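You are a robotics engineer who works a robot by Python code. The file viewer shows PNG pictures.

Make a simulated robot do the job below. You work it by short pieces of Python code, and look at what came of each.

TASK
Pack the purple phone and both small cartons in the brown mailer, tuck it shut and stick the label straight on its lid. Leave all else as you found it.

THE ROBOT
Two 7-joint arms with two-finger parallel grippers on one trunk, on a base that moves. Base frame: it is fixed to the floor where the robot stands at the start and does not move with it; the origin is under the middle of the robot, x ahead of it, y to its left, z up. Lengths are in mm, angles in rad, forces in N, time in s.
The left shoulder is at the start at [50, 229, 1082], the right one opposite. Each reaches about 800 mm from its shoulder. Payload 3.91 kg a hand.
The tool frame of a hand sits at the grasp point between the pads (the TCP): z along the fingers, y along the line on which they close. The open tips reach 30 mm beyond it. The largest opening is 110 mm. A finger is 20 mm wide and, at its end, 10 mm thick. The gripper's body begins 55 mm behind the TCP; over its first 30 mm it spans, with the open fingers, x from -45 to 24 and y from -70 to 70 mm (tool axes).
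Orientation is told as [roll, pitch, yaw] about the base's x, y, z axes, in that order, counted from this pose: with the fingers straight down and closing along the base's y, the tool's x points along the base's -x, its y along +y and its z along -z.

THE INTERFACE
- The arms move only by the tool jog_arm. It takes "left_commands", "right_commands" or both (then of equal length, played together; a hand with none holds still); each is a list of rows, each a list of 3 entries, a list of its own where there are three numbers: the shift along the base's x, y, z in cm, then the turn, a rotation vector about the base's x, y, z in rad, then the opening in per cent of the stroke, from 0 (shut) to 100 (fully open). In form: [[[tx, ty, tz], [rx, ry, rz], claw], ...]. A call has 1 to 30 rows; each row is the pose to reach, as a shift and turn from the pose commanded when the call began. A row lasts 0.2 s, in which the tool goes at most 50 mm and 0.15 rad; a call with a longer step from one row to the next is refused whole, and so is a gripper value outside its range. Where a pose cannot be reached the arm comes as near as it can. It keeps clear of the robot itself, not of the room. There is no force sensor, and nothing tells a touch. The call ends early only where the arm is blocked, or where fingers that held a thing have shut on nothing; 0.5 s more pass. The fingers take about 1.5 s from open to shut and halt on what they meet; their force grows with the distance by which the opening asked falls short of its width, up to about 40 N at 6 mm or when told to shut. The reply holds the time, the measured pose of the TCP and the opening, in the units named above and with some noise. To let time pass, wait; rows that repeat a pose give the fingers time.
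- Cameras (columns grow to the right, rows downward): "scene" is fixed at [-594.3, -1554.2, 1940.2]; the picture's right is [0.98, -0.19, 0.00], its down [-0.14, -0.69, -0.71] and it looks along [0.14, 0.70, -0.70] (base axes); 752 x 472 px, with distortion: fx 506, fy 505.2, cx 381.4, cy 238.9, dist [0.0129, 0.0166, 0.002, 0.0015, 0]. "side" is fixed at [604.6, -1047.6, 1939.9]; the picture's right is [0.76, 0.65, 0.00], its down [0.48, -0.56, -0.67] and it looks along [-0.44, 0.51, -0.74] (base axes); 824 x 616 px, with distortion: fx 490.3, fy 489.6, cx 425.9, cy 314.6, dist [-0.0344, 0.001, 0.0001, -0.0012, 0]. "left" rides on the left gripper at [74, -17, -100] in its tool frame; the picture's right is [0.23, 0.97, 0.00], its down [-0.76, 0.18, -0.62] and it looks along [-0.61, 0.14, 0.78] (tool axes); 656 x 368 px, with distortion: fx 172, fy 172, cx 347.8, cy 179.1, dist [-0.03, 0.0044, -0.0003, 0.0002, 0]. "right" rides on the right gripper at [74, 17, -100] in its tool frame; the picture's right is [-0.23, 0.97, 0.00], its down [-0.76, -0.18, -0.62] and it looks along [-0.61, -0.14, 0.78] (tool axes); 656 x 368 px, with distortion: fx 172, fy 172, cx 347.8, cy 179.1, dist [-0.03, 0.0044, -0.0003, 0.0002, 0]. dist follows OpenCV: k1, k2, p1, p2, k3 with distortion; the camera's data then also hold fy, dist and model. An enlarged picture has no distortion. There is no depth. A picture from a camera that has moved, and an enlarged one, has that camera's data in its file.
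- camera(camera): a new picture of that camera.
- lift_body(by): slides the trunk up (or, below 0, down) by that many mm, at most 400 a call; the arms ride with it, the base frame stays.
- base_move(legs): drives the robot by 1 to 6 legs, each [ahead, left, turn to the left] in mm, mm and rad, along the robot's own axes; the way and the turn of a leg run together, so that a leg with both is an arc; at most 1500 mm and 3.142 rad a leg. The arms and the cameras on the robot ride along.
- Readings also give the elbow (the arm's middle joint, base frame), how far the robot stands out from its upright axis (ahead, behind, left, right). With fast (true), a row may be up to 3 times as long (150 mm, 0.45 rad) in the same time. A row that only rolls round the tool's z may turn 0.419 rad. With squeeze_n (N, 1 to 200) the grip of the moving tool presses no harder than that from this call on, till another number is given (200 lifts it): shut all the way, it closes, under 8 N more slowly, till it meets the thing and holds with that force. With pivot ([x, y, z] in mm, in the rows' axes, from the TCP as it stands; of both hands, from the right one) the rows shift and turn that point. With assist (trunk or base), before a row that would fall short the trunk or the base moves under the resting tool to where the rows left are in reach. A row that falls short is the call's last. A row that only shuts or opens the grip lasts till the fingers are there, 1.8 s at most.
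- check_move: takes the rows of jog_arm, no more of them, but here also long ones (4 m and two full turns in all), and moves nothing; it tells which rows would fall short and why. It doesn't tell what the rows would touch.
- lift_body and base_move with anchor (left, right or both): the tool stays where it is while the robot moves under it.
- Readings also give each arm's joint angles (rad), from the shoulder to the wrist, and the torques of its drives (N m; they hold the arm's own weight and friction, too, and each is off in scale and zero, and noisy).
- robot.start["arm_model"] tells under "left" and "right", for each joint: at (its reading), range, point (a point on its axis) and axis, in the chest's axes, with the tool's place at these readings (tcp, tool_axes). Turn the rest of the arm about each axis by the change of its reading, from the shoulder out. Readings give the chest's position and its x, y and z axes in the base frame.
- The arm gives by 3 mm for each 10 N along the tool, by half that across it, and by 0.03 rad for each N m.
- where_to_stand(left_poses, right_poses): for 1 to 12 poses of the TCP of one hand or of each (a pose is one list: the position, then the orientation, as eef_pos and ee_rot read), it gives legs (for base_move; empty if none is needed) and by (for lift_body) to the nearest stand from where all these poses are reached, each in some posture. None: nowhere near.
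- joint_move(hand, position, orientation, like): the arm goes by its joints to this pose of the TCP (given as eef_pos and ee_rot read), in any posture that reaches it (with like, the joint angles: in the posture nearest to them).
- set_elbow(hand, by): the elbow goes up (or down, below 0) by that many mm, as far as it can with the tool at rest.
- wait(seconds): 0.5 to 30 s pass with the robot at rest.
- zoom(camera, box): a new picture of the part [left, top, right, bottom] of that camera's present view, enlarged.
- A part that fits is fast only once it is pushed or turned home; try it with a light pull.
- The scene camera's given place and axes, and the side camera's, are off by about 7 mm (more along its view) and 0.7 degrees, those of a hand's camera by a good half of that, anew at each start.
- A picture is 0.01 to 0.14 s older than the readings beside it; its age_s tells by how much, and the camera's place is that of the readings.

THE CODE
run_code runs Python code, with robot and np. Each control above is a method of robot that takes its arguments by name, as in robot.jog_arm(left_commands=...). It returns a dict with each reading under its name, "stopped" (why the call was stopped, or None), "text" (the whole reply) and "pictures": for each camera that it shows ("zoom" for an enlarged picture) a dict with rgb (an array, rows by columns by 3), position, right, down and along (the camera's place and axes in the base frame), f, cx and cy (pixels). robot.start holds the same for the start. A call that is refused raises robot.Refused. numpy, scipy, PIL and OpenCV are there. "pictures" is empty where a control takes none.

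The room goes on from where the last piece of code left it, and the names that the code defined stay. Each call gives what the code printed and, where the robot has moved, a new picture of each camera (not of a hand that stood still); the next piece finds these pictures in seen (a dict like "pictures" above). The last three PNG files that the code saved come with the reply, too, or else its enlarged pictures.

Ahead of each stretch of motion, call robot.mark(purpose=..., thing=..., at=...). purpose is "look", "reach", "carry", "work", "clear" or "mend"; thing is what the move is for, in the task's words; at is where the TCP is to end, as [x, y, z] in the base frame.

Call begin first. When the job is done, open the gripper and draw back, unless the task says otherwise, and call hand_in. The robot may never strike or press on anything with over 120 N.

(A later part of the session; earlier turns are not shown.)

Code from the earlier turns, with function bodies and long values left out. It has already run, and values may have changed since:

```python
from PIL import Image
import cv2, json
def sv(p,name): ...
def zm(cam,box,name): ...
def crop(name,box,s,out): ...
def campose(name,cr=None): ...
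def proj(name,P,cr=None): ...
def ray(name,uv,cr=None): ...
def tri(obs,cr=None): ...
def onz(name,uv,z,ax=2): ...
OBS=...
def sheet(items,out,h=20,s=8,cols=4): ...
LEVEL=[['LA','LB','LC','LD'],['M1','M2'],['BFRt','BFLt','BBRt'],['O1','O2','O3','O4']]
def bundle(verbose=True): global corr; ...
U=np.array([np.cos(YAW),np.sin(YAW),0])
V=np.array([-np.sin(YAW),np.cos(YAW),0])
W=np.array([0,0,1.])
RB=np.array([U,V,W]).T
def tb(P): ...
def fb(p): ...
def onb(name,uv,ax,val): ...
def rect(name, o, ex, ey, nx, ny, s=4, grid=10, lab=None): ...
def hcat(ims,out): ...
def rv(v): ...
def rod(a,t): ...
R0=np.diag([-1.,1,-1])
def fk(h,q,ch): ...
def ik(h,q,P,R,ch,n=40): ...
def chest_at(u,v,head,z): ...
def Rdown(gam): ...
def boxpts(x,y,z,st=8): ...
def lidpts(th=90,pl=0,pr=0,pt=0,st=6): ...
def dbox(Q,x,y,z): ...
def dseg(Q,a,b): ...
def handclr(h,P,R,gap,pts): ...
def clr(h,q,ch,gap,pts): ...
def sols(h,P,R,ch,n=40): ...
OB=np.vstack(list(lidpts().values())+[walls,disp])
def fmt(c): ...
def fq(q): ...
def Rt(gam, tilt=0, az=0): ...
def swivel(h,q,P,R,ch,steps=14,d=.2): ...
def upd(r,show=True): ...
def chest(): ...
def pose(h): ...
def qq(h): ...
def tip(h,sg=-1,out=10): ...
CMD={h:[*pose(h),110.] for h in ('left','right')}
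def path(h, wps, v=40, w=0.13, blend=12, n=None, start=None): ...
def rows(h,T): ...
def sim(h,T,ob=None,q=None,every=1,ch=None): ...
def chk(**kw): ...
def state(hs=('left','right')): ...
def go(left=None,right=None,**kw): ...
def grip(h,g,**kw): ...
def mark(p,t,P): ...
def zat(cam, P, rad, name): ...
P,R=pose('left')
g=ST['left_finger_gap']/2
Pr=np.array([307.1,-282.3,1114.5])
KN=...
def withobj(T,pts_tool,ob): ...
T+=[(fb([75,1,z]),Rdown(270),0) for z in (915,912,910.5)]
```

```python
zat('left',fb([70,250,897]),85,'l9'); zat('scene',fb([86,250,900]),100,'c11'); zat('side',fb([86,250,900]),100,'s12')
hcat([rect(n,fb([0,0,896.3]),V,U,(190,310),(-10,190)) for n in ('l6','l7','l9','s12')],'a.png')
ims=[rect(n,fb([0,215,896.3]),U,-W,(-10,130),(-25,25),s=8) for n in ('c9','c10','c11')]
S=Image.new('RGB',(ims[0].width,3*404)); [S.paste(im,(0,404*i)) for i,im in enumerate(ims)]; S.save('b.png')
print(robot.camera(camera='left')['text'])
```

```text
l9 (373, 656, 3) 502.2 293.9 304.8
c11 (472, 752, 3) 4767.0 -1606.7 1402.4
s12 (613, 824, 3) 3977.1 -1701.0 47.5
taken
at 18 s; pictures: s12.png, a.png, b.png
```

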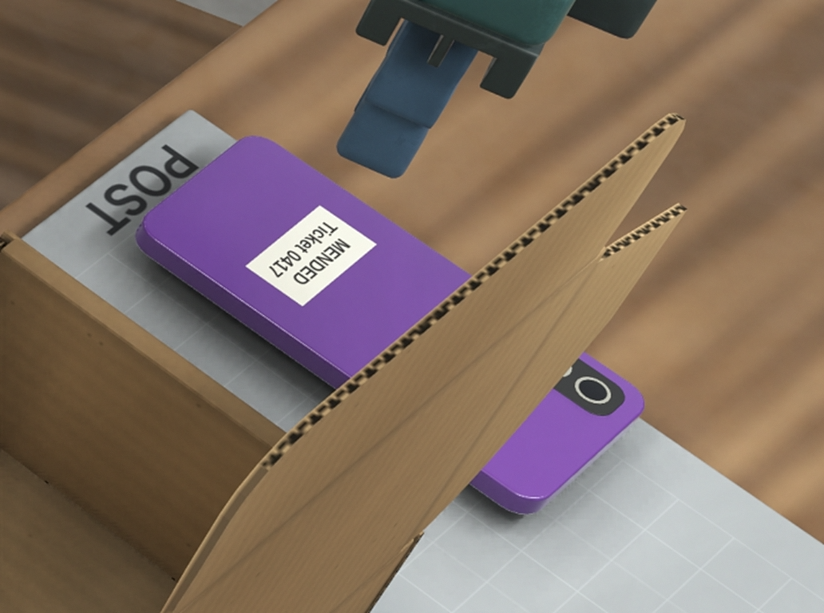

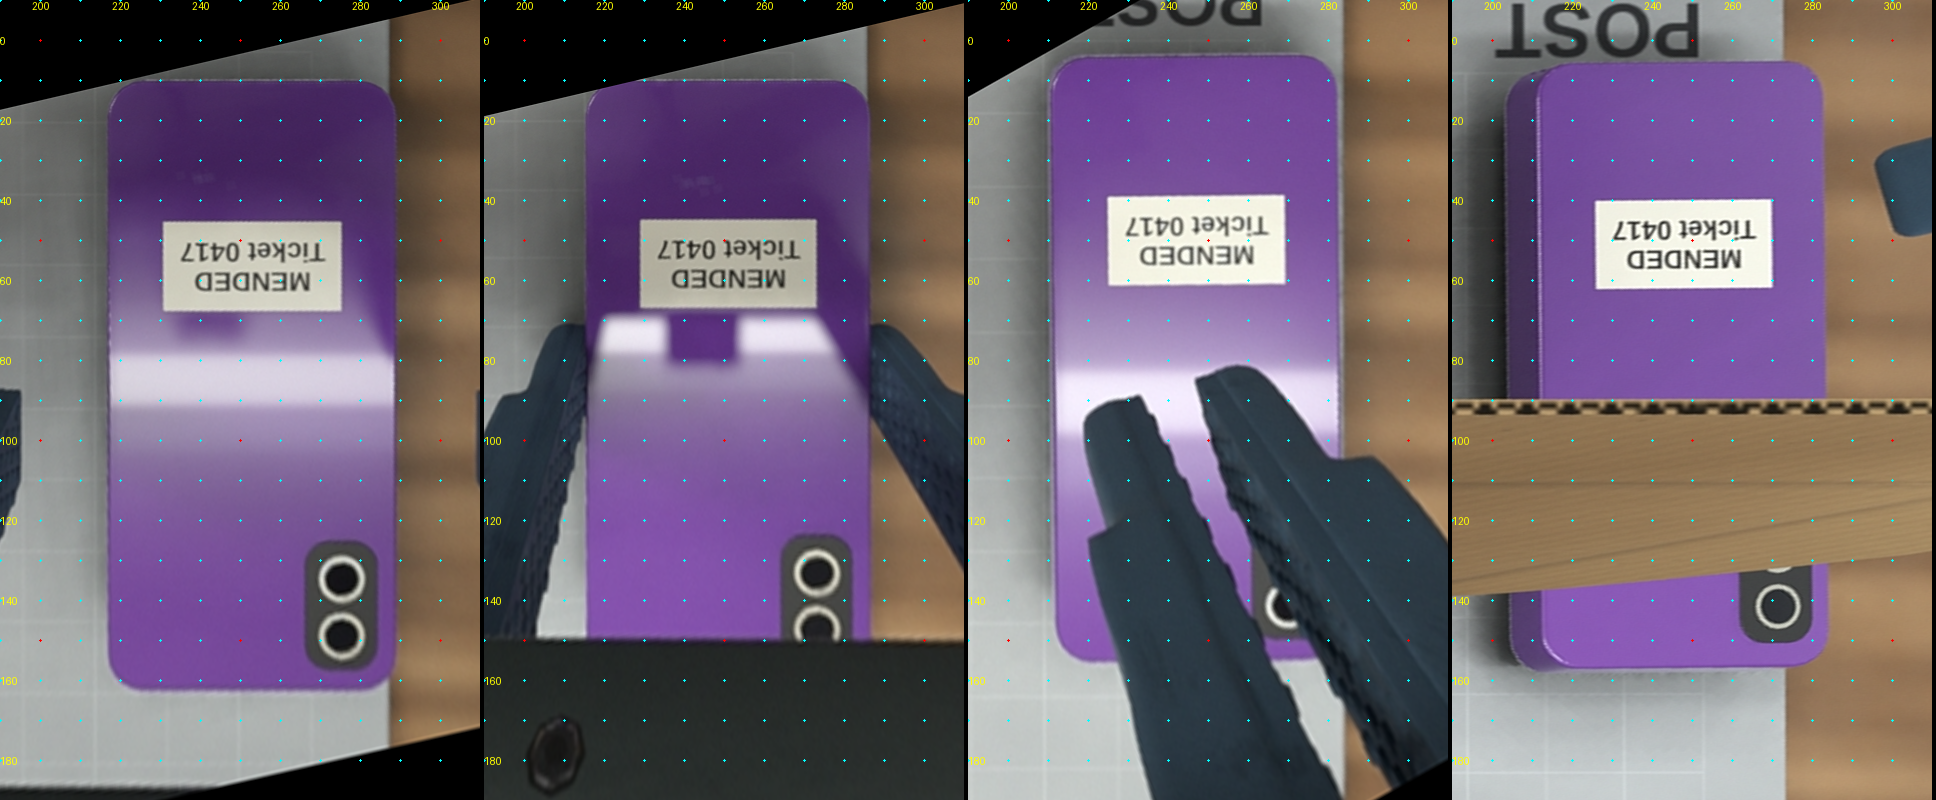

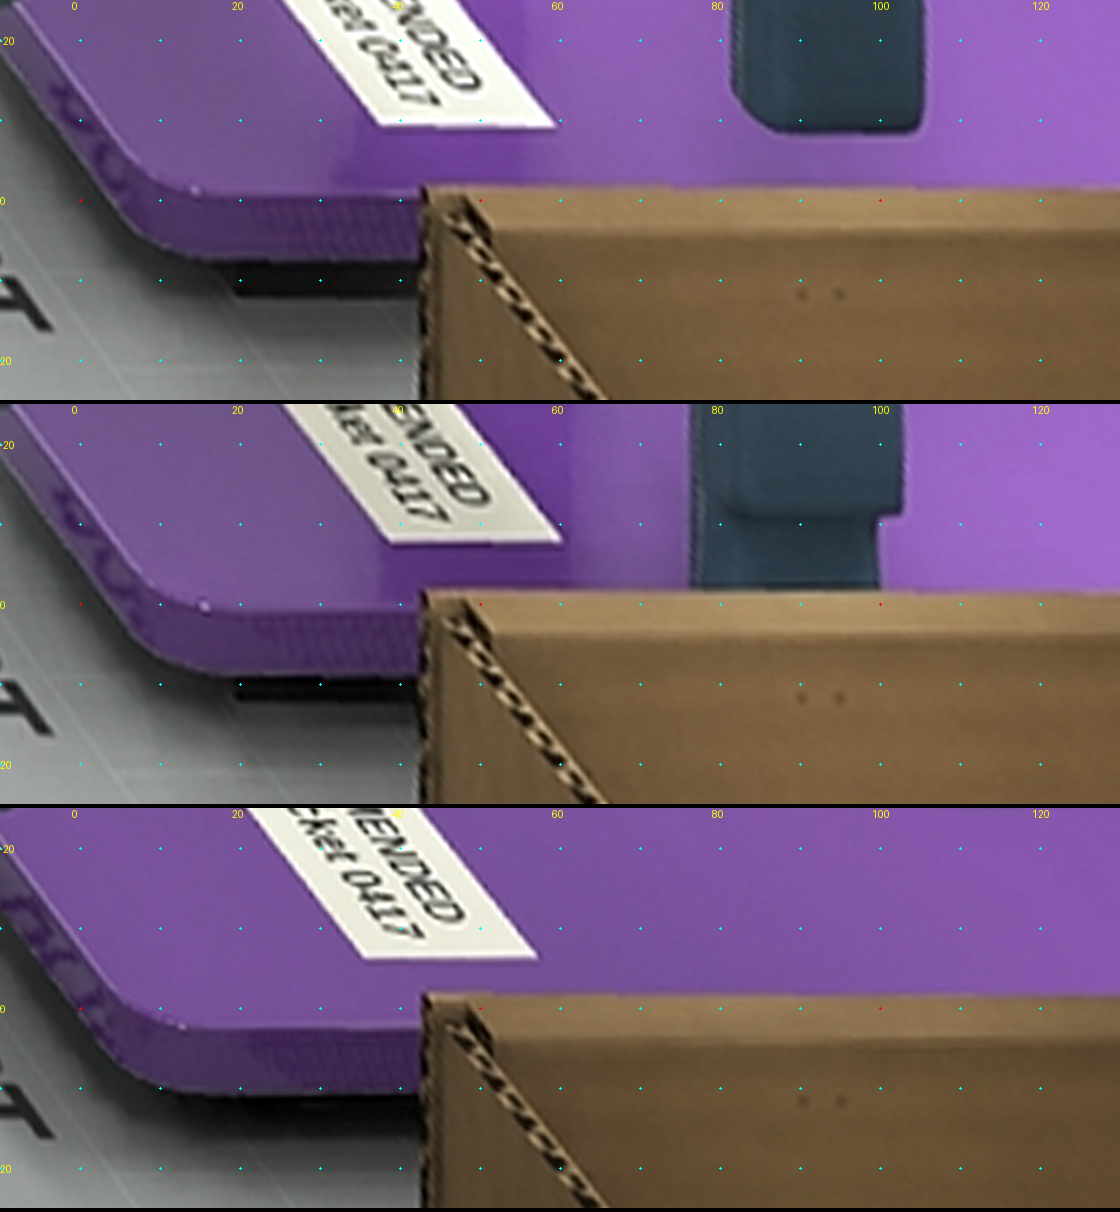

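```python
mark('mend','purple phone',fb([81.3,247,914]))
CMD['left'][2]=92
T=path('left',[(fb([81.3,247,965]),Rdown(180.4),92),(fb([81.3,247,914]),Rdown(180.4),92)],v=12,w=.06,blend=8)
print(len(T),[int(t[0][2]) for t in T])
go(left=T)
grip('left',0,squeeze_n=200)
zat('left',fb([70,247,897]),75,'l7'); zat('side',fb([86,250,910]),100,'s12');
```

```text
11 [1005, 996, 987, 978, 969, 959, 947, 936, 925, 917, 913]
left t 20.5 tcp [ 80.8 248.7 914.4] err [-0.5  1.7  0.4] rot err mrad [ 1.  0. -3.] gap 91.4 q [1.29 0.95 -1.75 2.00 -1.90 1.28 -2.05] elbow [ -68.1  492.8 1196.3] tq [9.33, 1.2, 5.86, 0.0, -0.11, -0.2, -0.06] chest z 1252.2
left t 21.5 tcp [ 80.7 248.8 914.4] err [-0.6  1.8  0.4] rot err mrad [ 0.  0. -3.] gap 71.6 q [1.29 0.95 -1.75 2.00 -1.90 1.28 -2.05] elbow [ -68.1  492.8 1196.3] tq [9.64, 0.36, 6.3, -0.23, 0.13, -0.22, -0.09] chest z 1252.2
l7 (373, 656, 3) 330.1 335.9 235.6
s12 (613, 824, 3) 3937.2 -1692.2 66.3
at 22 s; pictures: scene, left, side, l7.png, s12.png
```

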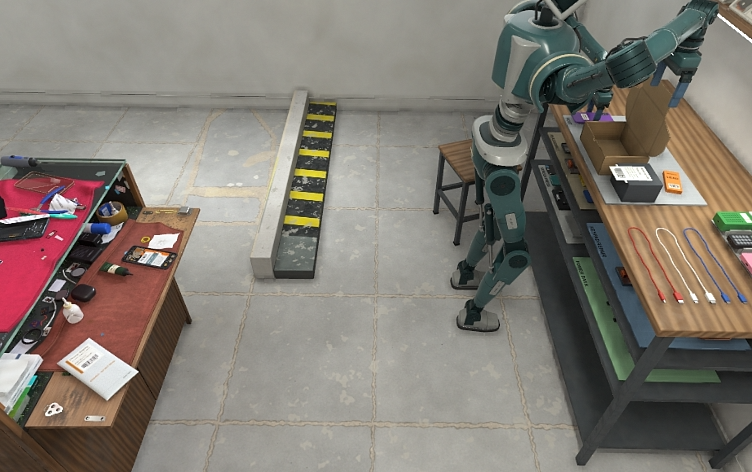

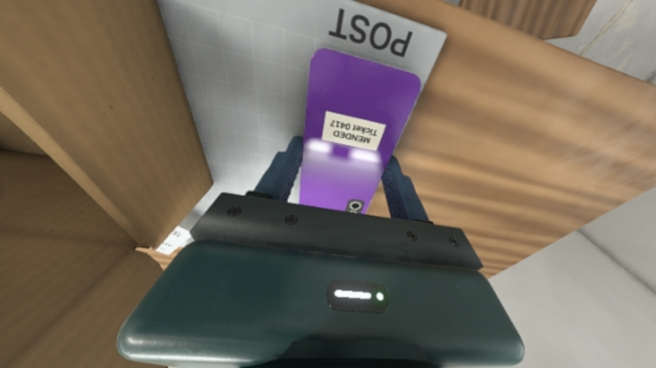

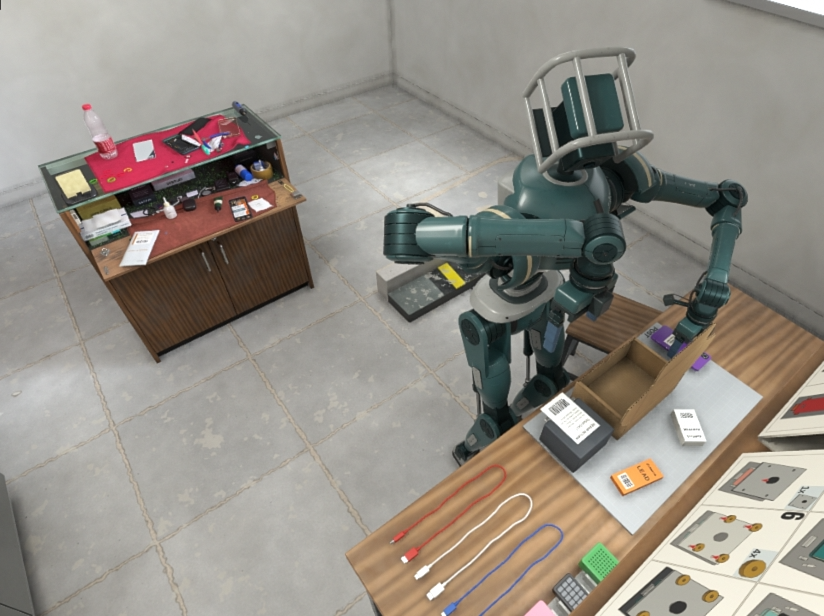

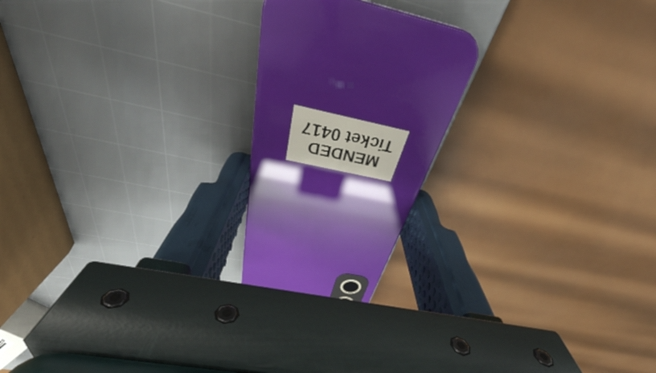

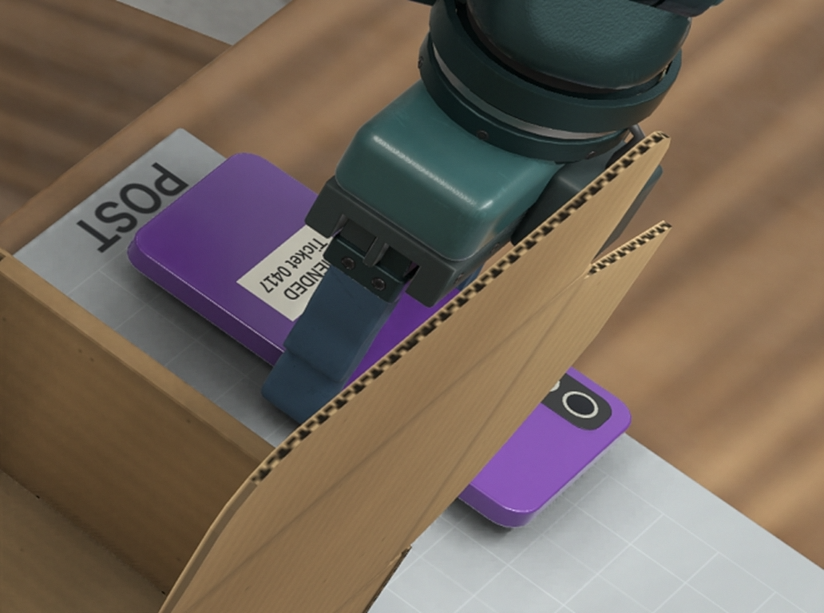

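```python
mark('carry','purple phone',fb([75,1,910.5]))
a=zm('left',[270,60,440,215],'l7')
go(left=[(fb([81.3,247,z]),Rdown(180.4),0) for z in (917,923,930,934)])
b=zm('left',[270,60,440,215],'l8')
def shift(a,b,box):
    x0,y0,x1,y1=box; A=cv2.cvtColor(a['rgb'],cv2.COLOR_RGB2GRAY);B=cv2.cvtColor(b['rgb'],cv2.COLOR_RGB2GRAY)
    m=cv2.matchTemplate(B,A[y0:y1,x0:x1],cv2.TM_CCOEFF_NORMED); _,v,_,l=cv2.minMaxLoc(m); return l[0]-x0,l[1]-y0,v
print(shift(a,b,(260,100,400,200)))
```

```text
l7 (373, 656, 3) 406.5 310.4 287.1
left t 22.6 tcp [ 79.7 248.9 934.5] err [-1.6  1.9  0.5] rot err mrad [ 0.  0. -3.] gap 71.6 q [1.33 0.97 -1.72 2.03 -1.86 1.32 -2.05] elbow [ -69.5  501.8 1204.8] tq [10.59, 1.31, 6.77, -0.62, 0.07, -0.12, -0.17] chest z 1252.2
l8 (373, 656, 3) 406.5 310.4 287.1
(0, 0, 0.9984468817710876)
at 23 s; pictures: scene, left, side, l7.png, l8.png
```

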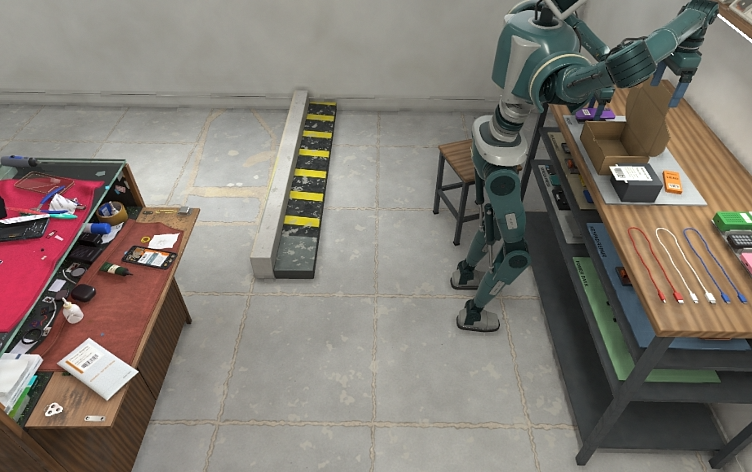

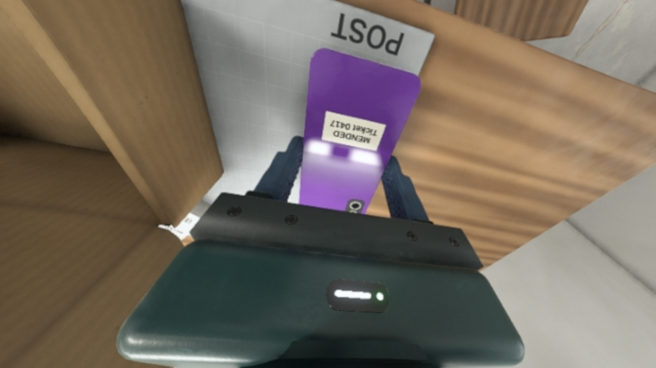

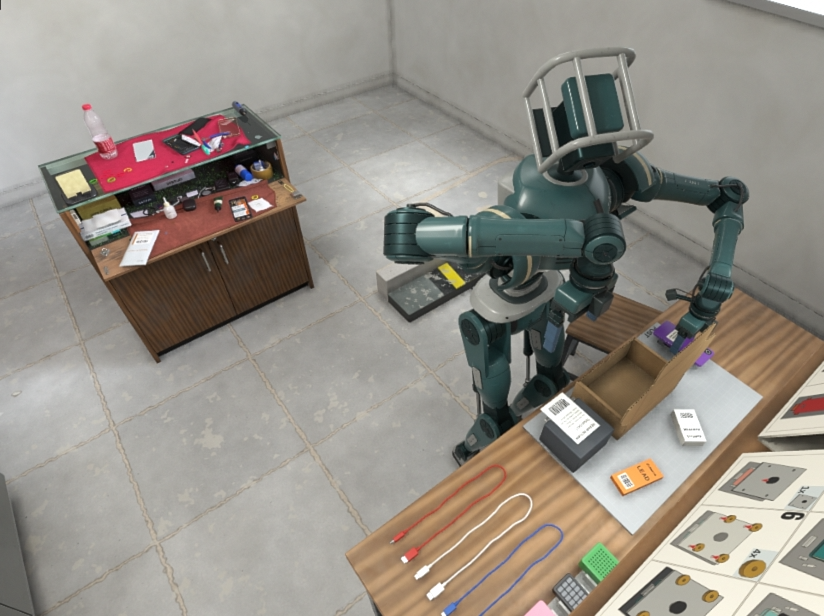

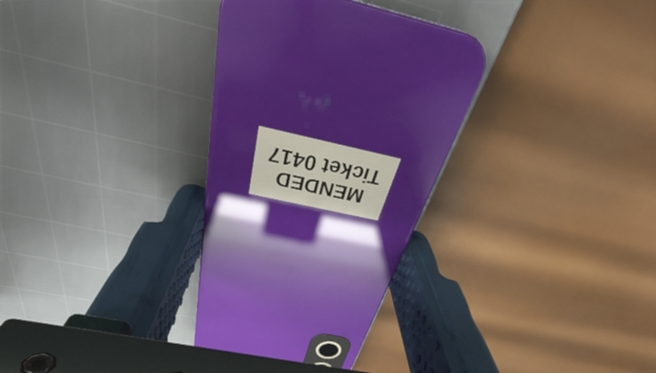

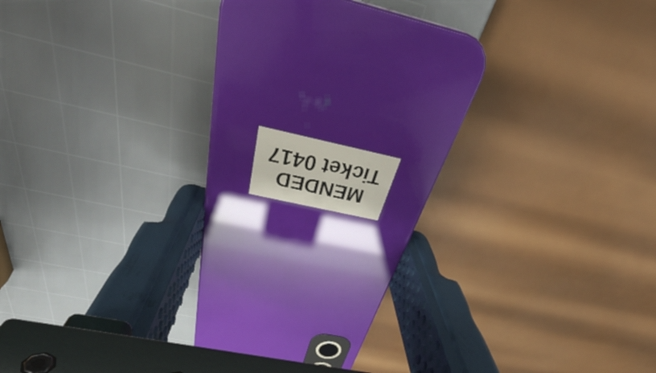

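```python
T=path('left',[(fb([76,244,975]),Rdown(182),0),(fb([52,210,1012]),Rdown(200),0),(fb([48,110,1016]),Rdown(240),0),(fb([68,0,1012]),Rdown(270),0),(fb([75,0,922]),Rdown(270),0)],blend=12,v=28,w=.11)
T+=[(fb([75,0,z]),Rdown(270),0) for z in (915,912,910.5)]
withobj(T,boxpts((-76,76),(-36,36),(18,30)),OB)
go(left=T)
b=zm('left',[270,60,440,215],'l8'); print(shift(a,b,(260,100,400,200))); zat('side',fb([75,0,930]),130,'s11');
```

```text
obj clearance [81, 66, 55, 47, 40, 30, 28, 27, 25, 26, 29, 31, 30, 29, 28, 32, 33, 31, 32, 32, 32, 32, 32, 32]
left t 27.8 tcp [ 75.2   2.  913. ] err [0.2 2.  2.5] rot err mrad [ 1.  -0.  -1.8] gap 71.6 q [1.25 0.20 -1.71 1.68 -1.91 1.41 -0.06] elbow [  40.8  295.9 1155.1] tq [10.69, -2.01, 5.7, -0.18, -0.04, -0.34, -0.09] chest z 1251.4
l8 (373, 656, 3) 406.5 310.4 287.1
(0, 0, 0.9948049783706665)
s11 (613, 824, 3) 2793.6 -749.8 -91.6
at 28 s; pictures: scene, left, side, l8.png, s11.png
```

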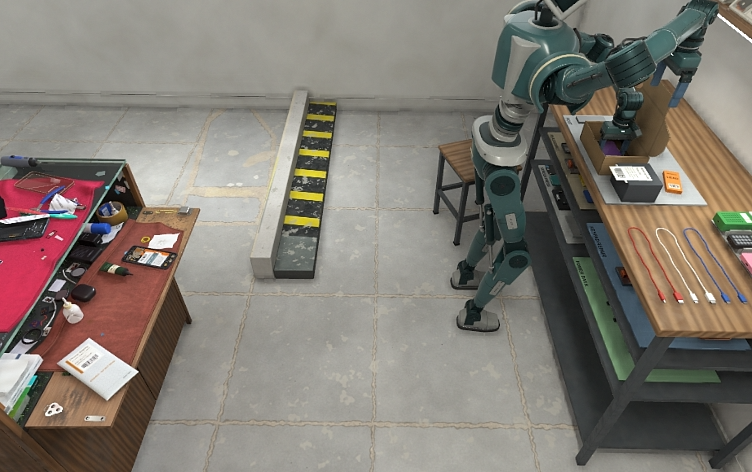

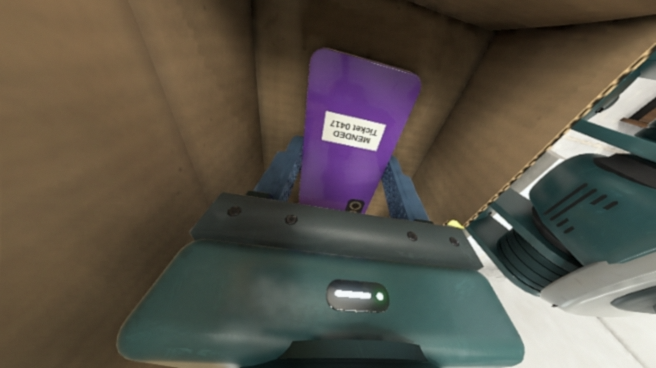

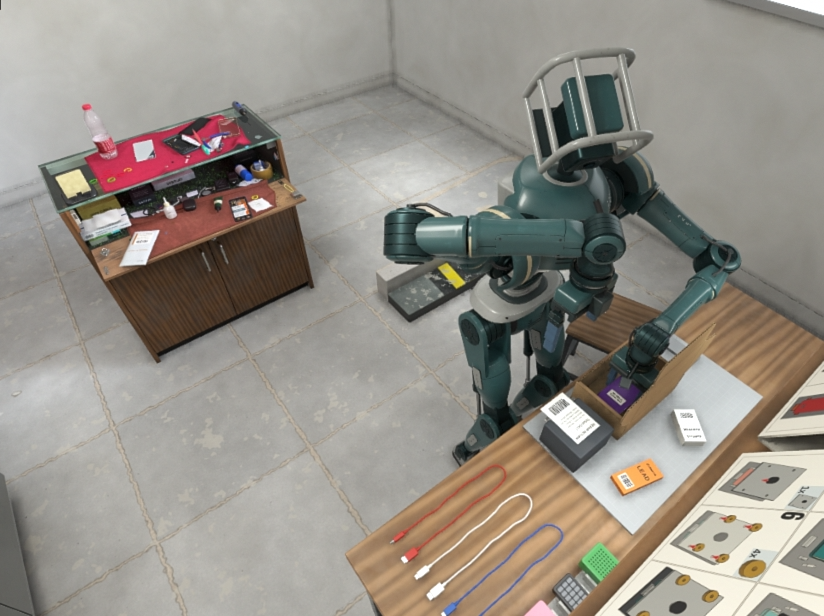

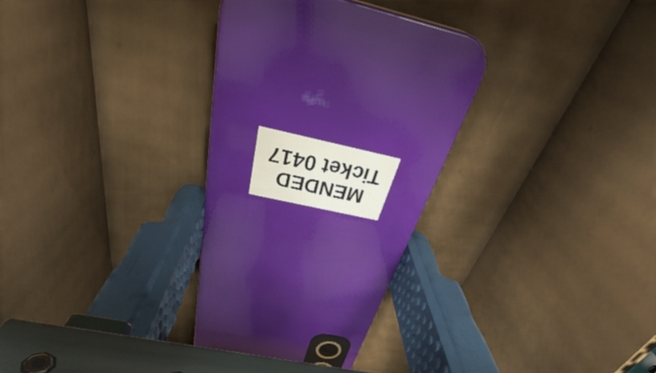

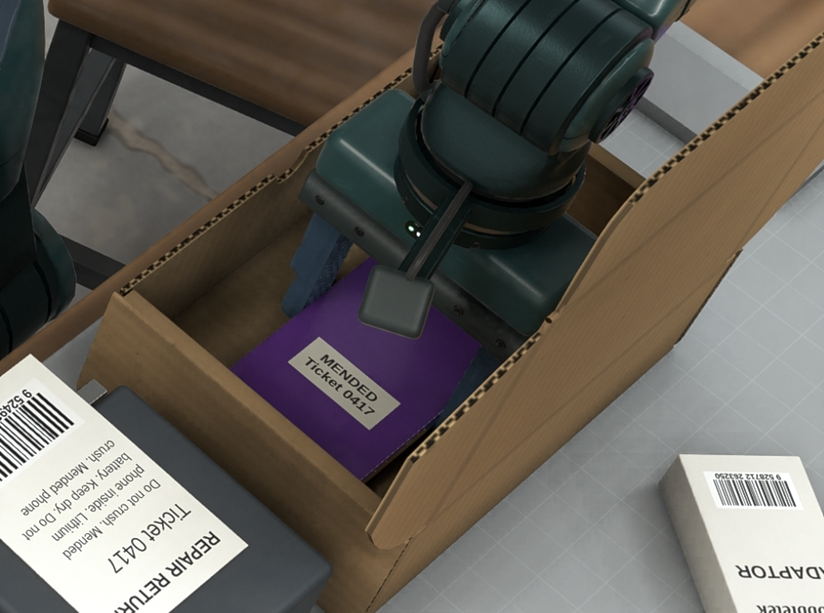

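```python
wc=[onz('s3',uv,898.5) for uv in [(436,84),(555,86),(629,271),(504,268)]]; print([tb(p) for p in wc]); WH=np.mean(wc,0)
d=tb(wc[2])+tb(wc[3])-tb(wc[0])-tb(wc[1]); gw=np.degrees(np.arctan2(d[1],d[0]))+90; print(tb(WH),gw)
RW=Rt(gw,22,gw); PW=np.array([*WH[:2],890.])-RW[:,2]*22
Tc=[(fb([75,0,1030]),Rdown(272),84)]
Tw=[(fb([75,130,1125]),Rt(325,5,60),95),(fb([160,200,1150]),Rt(375,12,55),110),(fb([245,140,1090]),Rt(gw-8,20,gw),110),(PW+[0,0,45]-RW[:,2]*25,RW,110)]
T=path('left',Tc+Tw,blend=25,start=(CMD['left'][0],CMD['left'][1],84))
q=sim('left',T+[(PW,RW,110)]); chk(left=T[::2]+[(PW,RW,110)])
```

```text
[array([186.2,  54.8, 898.5]), array([218.2,  95.1, 898.5]), array([286.3,  39.9, 898.5]), array([254.1,   0. , 898.5])]
[236.2  47.5 898.5] 51.061118205327006
0 [ 75.    0.  934.8] [1.29 0.20 -1.68 1.71 -1.87 1.46 -0.04]  [  43.  296. 1165.] fing:15 body:12 cam:34 wrist:29 fore:33 upper:133
1 [ 75.    0.  973.6] [1.35 0.21 -1.62 1.76 -1.80 1.52 -0.01]  [  47.  299. 1183.] fing:17 body:12 cam:33 wrist:29 fore:33 upper:142
2 [  75.     1.6 1010.2] [1.41 0.21 -1.56 1.79 -1.73 1.58 0.02]  [  50.  301. 1201.] fing:17 body:12 cam:31 wrist:29 fore:39 upper:153
3 [  75.    11.6 1036.1] [1.44 0.25 -1.52 1.82 -1.68 1.62 0.10]  [  50.  312. 1213.] fing:16 body:10 cam:24 wrist:29 fore:52 upper:167
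4 [  75.    28.2 1050.6] [1.46 0.30 -1.49 1.87 -1.65 1.64 0.20]  [  47.  329. 1218.] fing:14 body:8 cam:14 wrist:28 fore:60 upper:183
5 [  75.    45.9 1063.5] [1.47 0.36 -1.46 1.91 -1.61 1.66 0.30]  [  42.  347. 1223.] fing:14 body:6 cam:5 wrist:30 fore:69 upper:200
6 [  75.    64.3 1077. ] [1.48 0.43 -1.42 1.94 -1.57 1.67 0.41]  [  36.  365. 1228.] fing:15 body:6 cam:5 wrist:34 fore:78 upper:219
7 [  75.    82.  1089.9] [1.49 0.49 -1.40 1.97 -1.54 1.69 0.51]  [  28.  382. 1233.] fing:18 body:7 cam:13 wrist:39 fore:88 upper:237
8 [  75.    99.7 1102.8] [1.51 0.55 -1.37 2.00 -1.50 1.70 0.61]  [  20.  399. 1239.] fing:23 body:26 cam:25 wrist:47 fore:100 upper:255
9 [  75.6  117.7 1115.8] [1.53 0.61 -1.34 2.01 -1.46 1.71 0.70]  [  11.  415. 1244.] fing:32 body:44 cam:38 wrist:58 fore:113 upper:274
10 [  80.5  132.3 1125. ] [1.54 0.65 -1.32 2.01 -1.43 1.72 0.78]  [   3.  427. 1248.] fing:38 body:52 cam:48 wrist:66 fore:123 upper:287
11 [  91.2  143.3 1129.7] [1.54 0.68 -1.32 1.96 -1.41 1.73 0.84]  [  -1.  433. 1250.] fing:41 body:49 cam:62 wrist:68 fore:127 upper:294
12 [ 103.9  153.8 1133.5] [1.55 0.69 -1.31 1.91 -1.39 1.74 0.91]  [  -5.  437. 1251.] fing:45 body:41 cam:81 wrist:72 fore:131 upper:298
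13 [ 116.   163.8 1137.1] [1.55 0.71 -1.31 1.86 -1.38 1.74 0.97]  [  -7.  441. 1252.] fing:31 body:35 cam:101 wrist:78 fore:137 upper:302
14 [ 128.7  174.3 1140.8] [1.56 0.72 -1.31 1.80 -1.37 1.75 1.04]  [  -9.  444. 1254.] fing:13 body:38 cam:124 wrist:87 fore:146 upper:305
15 [ 140.9  184.2 1144.4] [1.57 0.73 -1.31 1.75 -1.35 1.76 1.11]  [ -11.  446. 1256.] fing:15 body:49 cam:145 wrist:97 fore:156 upper:308
16 [ 153.7  192.7 1146.7] [1.57 0.73 -1.32 1.68 -1.35 1.76 1.17]  [ -11.  446. 1257.] fing:22 body:58 cam:165 wrist:107 fore:165 upper:308
17 [ 170.8  190.8 1141.4] [1.57 0.69 -1.33 1.59 -1.34 1.75 1.25]  [  -4.  437. 1255.] fing:35 body:59 cam:176 wrist:107 fore:165 upper:300
18 [ 191.   178.1 1128.1] [1.55 0.62 -1.35 1.48 -1.35 1.73 1.32]  [   8.  419. 1251.] fing:54 body:65 cam:179 wrist:99 fore:156 upper:281
19 [ 212.   163.3 1113.3] [1.53 0.54 -1.37 1.34 -1.35 1.71 1.38]  [  21.  398. 1245.] fing:36 body:62 cam:183 wrist:95 fore:148 upper:257
20 [ 232.3  147.3 1096.6] [1.51 0.46 -1.38 1.20 -1.35 1.69 1.43]  [  33.  374. 1239.] fing:31 body:69 cam:179 wrist:96 fore:138 upper:232
21 [ 243.5  128.8 1073.6] [1.48 0.38 -1.40 1.10 -1.35 1.65 1.48]  [  40.  353. 1229.] fing:35 body:68 cam:168 wrist:93 fore:121 upper:209
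22 [ 245.9  107.  1043.3] [1.44 0.32 -1.42 1.05 -1.37 1.60 1.51]  [  45.  335. 1214.] fing:36 body:54 cam:151 wrist:86 fore:97 upper:186
23 [ 246.6   83.6 1010.3] [1.39 0.26 -1.44 0.98 -1.39 1.54 1.54]  [  47.  314. 1199.] fing:35 body:48 cam:140 wrist:82 fore:73 upper:162
24 [247.1  67.7 987.8] [1.36 0.20 -1.45 0.92 -1.40 1.51 1.55]  [  49.  298. 1188.] fing:34 body:48 cam:137 wrist:82 fore:59 upper:144
25 [247.3  61.2 978.6] [1.34 0.18 -1.45 0.89 -1.41 1.49 1.55]  [  49.  291. 1184.] fing:33 body:48 cam:136 wrist:82 fore:54 upper:137
26 [241.4  53.9 910.4] [1.24 0.12 -1.49 0.78 -1.44 1.39 1.47]  [  42.  272. 1152.] fing:27 body:43 cam:131 wrist:76 fore:14 upper:112
check: every row is in reach
at 28 s; pictures: scene, side
```

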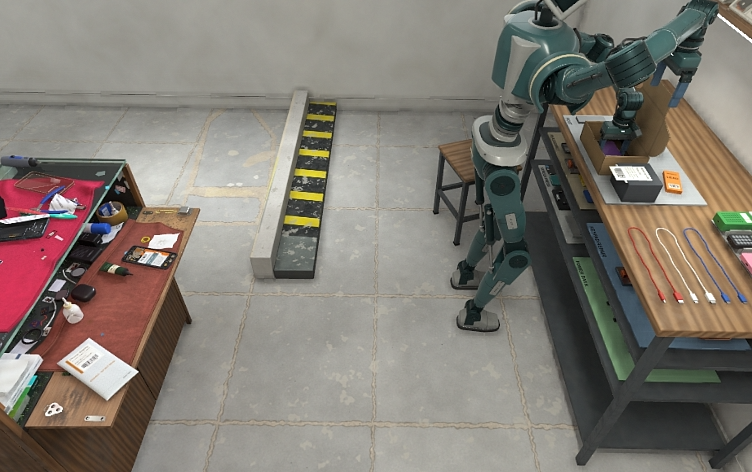

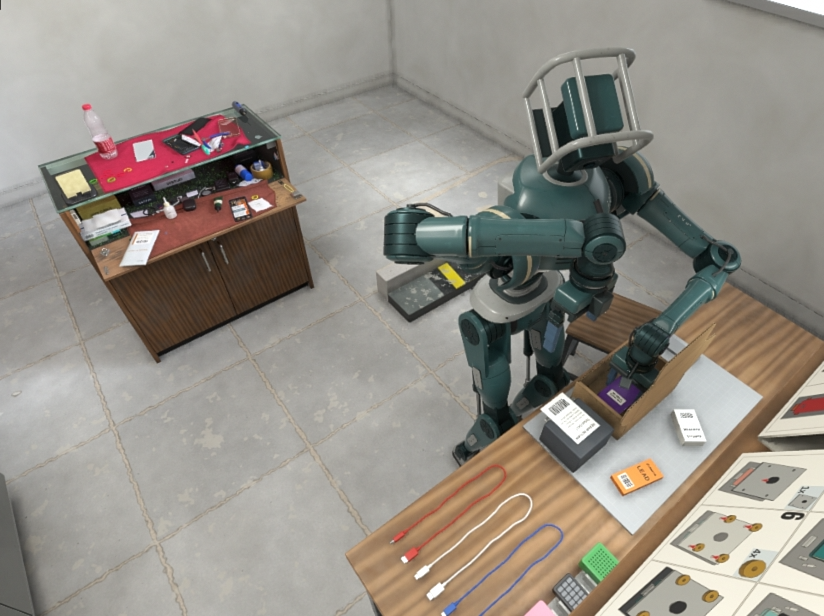

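```python
Tc=[(fb([73,0,960]),Rdown(270),84),(fb([62,8,1030]),Rdown(274),84)]
Tw=[(fb([58,135,1135]),Rt(325,5,60),95),(fb([160,205,1165]),Rt(375,12,55),110),(fb([245,140,1095]),Rt(gw-8,20,gw),110),(PW+[0,0,35]-RW[:,2]*20,RW,110)]
T=path('left',Tc+Tw,blend=25,start=(CMD['left'][0],CMD['left'][1],84))
def minclr(h,T,ob=None,q=None,ch=None):
    q=qq(h) if q is None else q; ch=ch or chest(); ob=OB if ob is None else ob; m={}; E=0
    for i,(P,R,g) in enumerate(T):
        q,e=ik(h,q,P,R,ch); E=max(E,e)
        for k,v in clr(h,q,ch,g,ob).items():
            if k not in m or v<m[k][0]: m[k]=(round(v),i)
    print(len(T),'rows; min clear',m,'ikerr %.3f'%E,fq(q)); return min(v[0] for v in m.values())
if minclr('left',T)>=10:
    mark('clear','purple phone',Tc[-1][0]); grip('left',84)
    mark('reach','small white carton',PW); go(left=T)
    zat('left',WH,75,'l10'); zat('side',fb([150,60,1000]),200,'s13'); zat('scene',fb([150,60,1030]),190,'c12')
    sim('left',[(PW,RW,110)])
```

```text
26 rows; min clear {'fing': (14, 0), 'body': (14, 0), 'cam': (18, 5), 'wrist': (31, 0), 'fore': (34, 0), 'upper': (132, 25)} ikerr 0.000 [1.32 0.17 -1.47 0.87 -1.41 1.47 1.53]
left t 28.4 tcp [ 74.7   1.9 913. ] err [-0.3  1.9  2.5] rot err mrad [ 1.  -0.  -1.8] gap 84.3 q [1.25 0.19 -1.71 1.68 -1.91 1.41 -0.06] elbow [  36.9  294.7 1156.1] tq [11.31, -2.11, 6.13, -0.87, -0.04, -0.33, -0.15] chest z 1251.4
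left t 34.1 tcp [245.3  62.6 963.2] err [-0.8  2.9 -0.7] rot err mrad [ 0.6  0.7 -2. ] gap 110.1 q [1.32 0.18 -1.47 0.88 -1.42 1.46 1.53] elbow [  47.9  290.  1181. ] tq [16.18, -0.46, 5.4, -0.15, 0.3, -0.31, -0.01] chest z 1254.4
l10 (373, 656, 3) 434.2 328.9 303.5
s13 (613, 824, 3) 1703.8 -481.8 92.8
c12 (472, 752, 3) 2207.6 -735.1 797.1
0 [241.4  53.9 910.4] [1.24 0.12 -1.49 0.77 -1.44 1.39 1.46]  [  42.  271. 1154.] fing:27 body:43 cam:131 wrist:76 fore:15 upper:113
at 34 s; pictures: scene, left, side, l10.png, s13.png, c12.png
```

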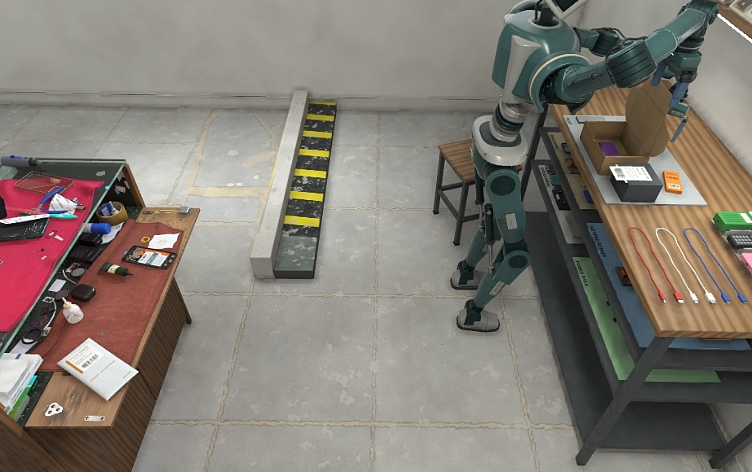

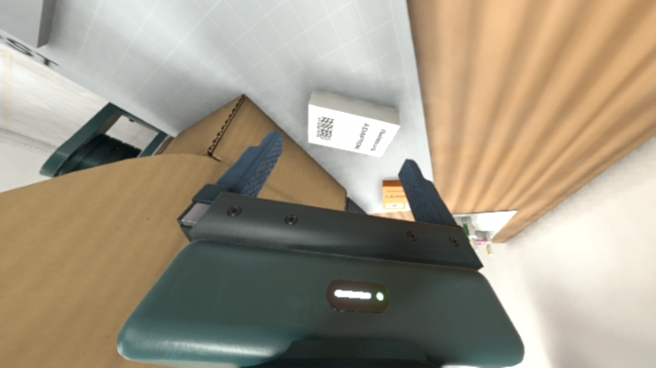

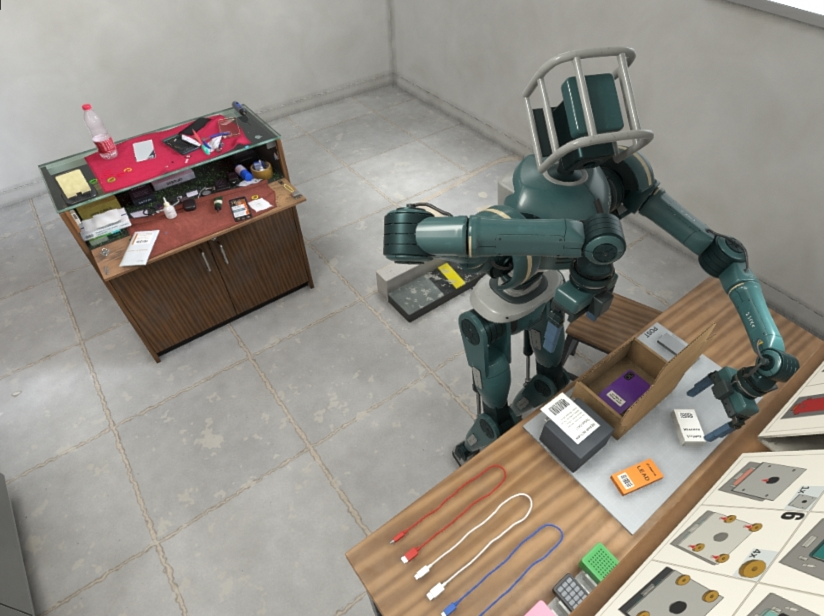

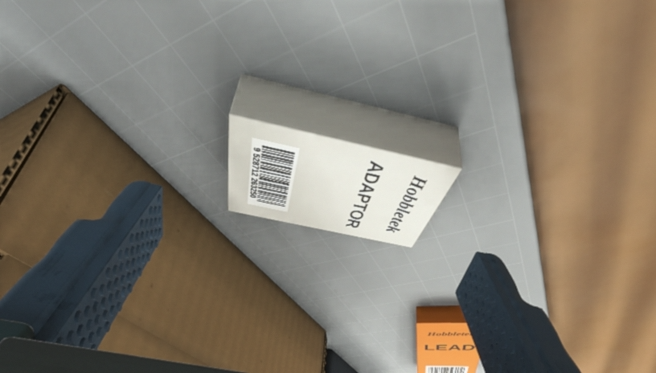

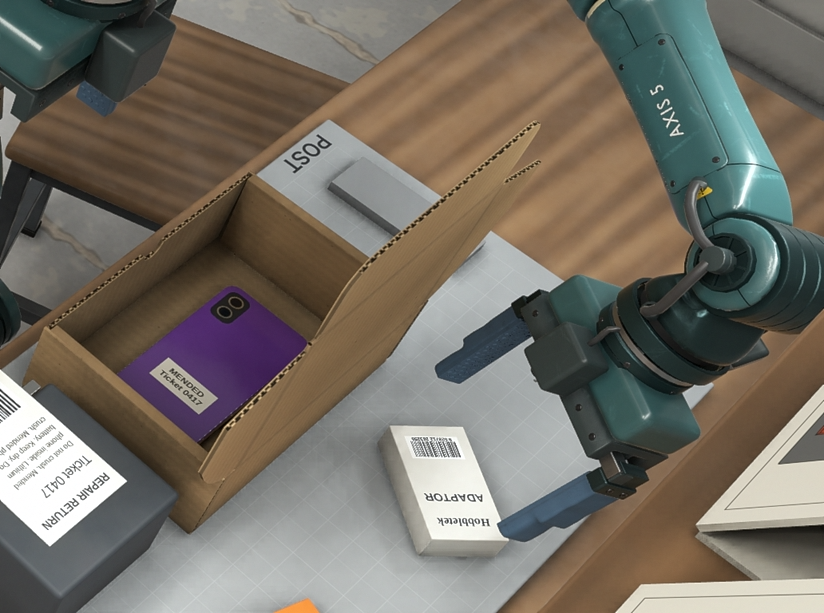

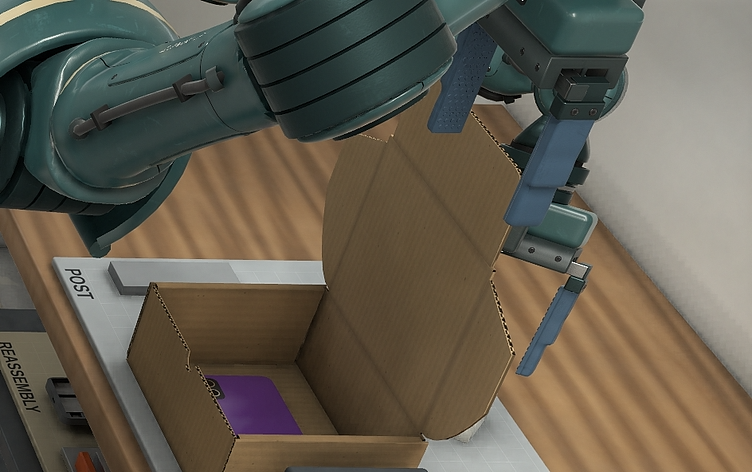

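```python
CMD['left'][0]=CMD['left'][0]+RB@[-.5,2,0]
WO=[{'s3':(436,84),'l10':(229,210)},{'s3':(555,86),'l10':(229,114)},{'s3':(629,271),'l10':(461,168)},{'s3':(504,268),'l10':(412,247)}]
for o in WO: P,e=tri(o); print(tb(P),e)
print('bottom',tb(tri({'s3':(606,297),'l10':(458,128)})[0]), 'BLb',tb(tri({'s4':(381,473),'l10':(64,86)})[0]))
for i,o in enumerate(WO): OBS['W%d'%i]=o
LEVEL+=[['W0','W1','W2','W3'],['P1','P2','P3','P4']]
OBS['O1']['l10']=(416,323)
bundle(False)
for k,o in OBS.items(): print(k,tb(tri(o)[0]),tri(o)[1])
print('bottom',tb(tri({'s3':(606,297),'l10':(458,128)})[0]))
zat('side',fb([75,0,900]),110,'s14'); zat('right',fb([75,0,900]),110,'r4')
hcat([rect(n,fb([0,0,890]),V,U,(-100,100),(10,140),s=3) for n in ('s14','r4','c12')],'a.png')
```

```text
[186.9  53.8 899. ] [0.8 0.8]
[218.7  94.4 898.8] [0.6 0.6]
[287.2  39.6 898.8] [0.9 0.9]
[255.2  -0.8 899.1] [1.1 1.1]
bottom [287.4  39.7 876.2] BLb [151.  121.2 879.6]
side [-1.5  2.1 -9.2] [-3.4  5.2 -2. ]
scene [ 7.2 -5.9  7.5] [ 6.8  9.3 -7. ]
left [ 1.1 -3.  -8.1] [-6.1  5.5  0.4]
right [-1.3  3.1 12.3] [-7.5  0.9  3.4]
LA [  -1.2 -164.7  951.5] [0.2 0.1 0.4 0.5]
LB [  -1.2 -240.7  950.9] [0.5 0.1 1.5 0.9 0.9 1.8]
LC [ 112.9 -240.2  952.6] [0.5 0.3 0.7]
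LD [ 112.9 -164.3  951.8] [0.3 0.3 0.7 0.9 0.4]
M1 [ -19.3 -263.1  874.2] [0.5 0.3 0.5]
M2 [-19.5 292.5 876.4] [0.8 1.4 1.5 0.7 0.1]
BFRt [   0.3 -115.3  953.9] [0.3 0.4 0.5 0.6 0.7 1.1]
BFRb [   1.  -114.5  879.1] [0.4 0.4 0.6]
BFLt [ -0.3 118.7 954.5] [0.6 0.2 0.2 0.7 0.7]
O1 [229.5 -96.4 888.9] [0.2 0.1 0.1]
O2 [ 274.6 -109.9  889.6] [0.1 0.1]
O3 [ 245.1 -215.1  888.3] [1. 1.]
O4 [ 198.9 -201.9  889.5] [0.3 0.3]
FLtip [ 148.8  173.6 1067.9] [0.2 0.2]
FRtip [ 148.8 -167.4 1067.4] [1.5 1.3 2. ]
LidR [ 149.2 -102.1 1098.4] [0.3 0.2 0.1]
BBRt [ 150.9 -115.   953.7] [0.3 0.3]
P1 [ 45.8 274.8 895.7] [0.1 0.4 0.3 0.5]
P2 [ 45.8 230.2 896.4] [0.5 0.8 0.5 0.5]
P3 [ 67.9 230.5 895.8] [0.5 0.8 0.1 0.8]
P4 [ 67.8 275.4 895.5] [0.5 0.4 0.3 0.6]
W0 [187.3  53.7 899.2] [0.2 0.2]
W1 [219.2  94.1 899.2] [0. 0.]
W2 [287.5  39.3 898.9] [0.1 0.1]
W3 [255.5  -1.  899.2] [0.4 0.4]
bottom [287.7  39.4 876.3]
s14 (613, 824, 3) 3395.2 -973.9 -218.6
r4 (373, 656, 3) 660.7 -98.1 585.5
at 34 s; pictures: s14.png, r4.png, a.png
```

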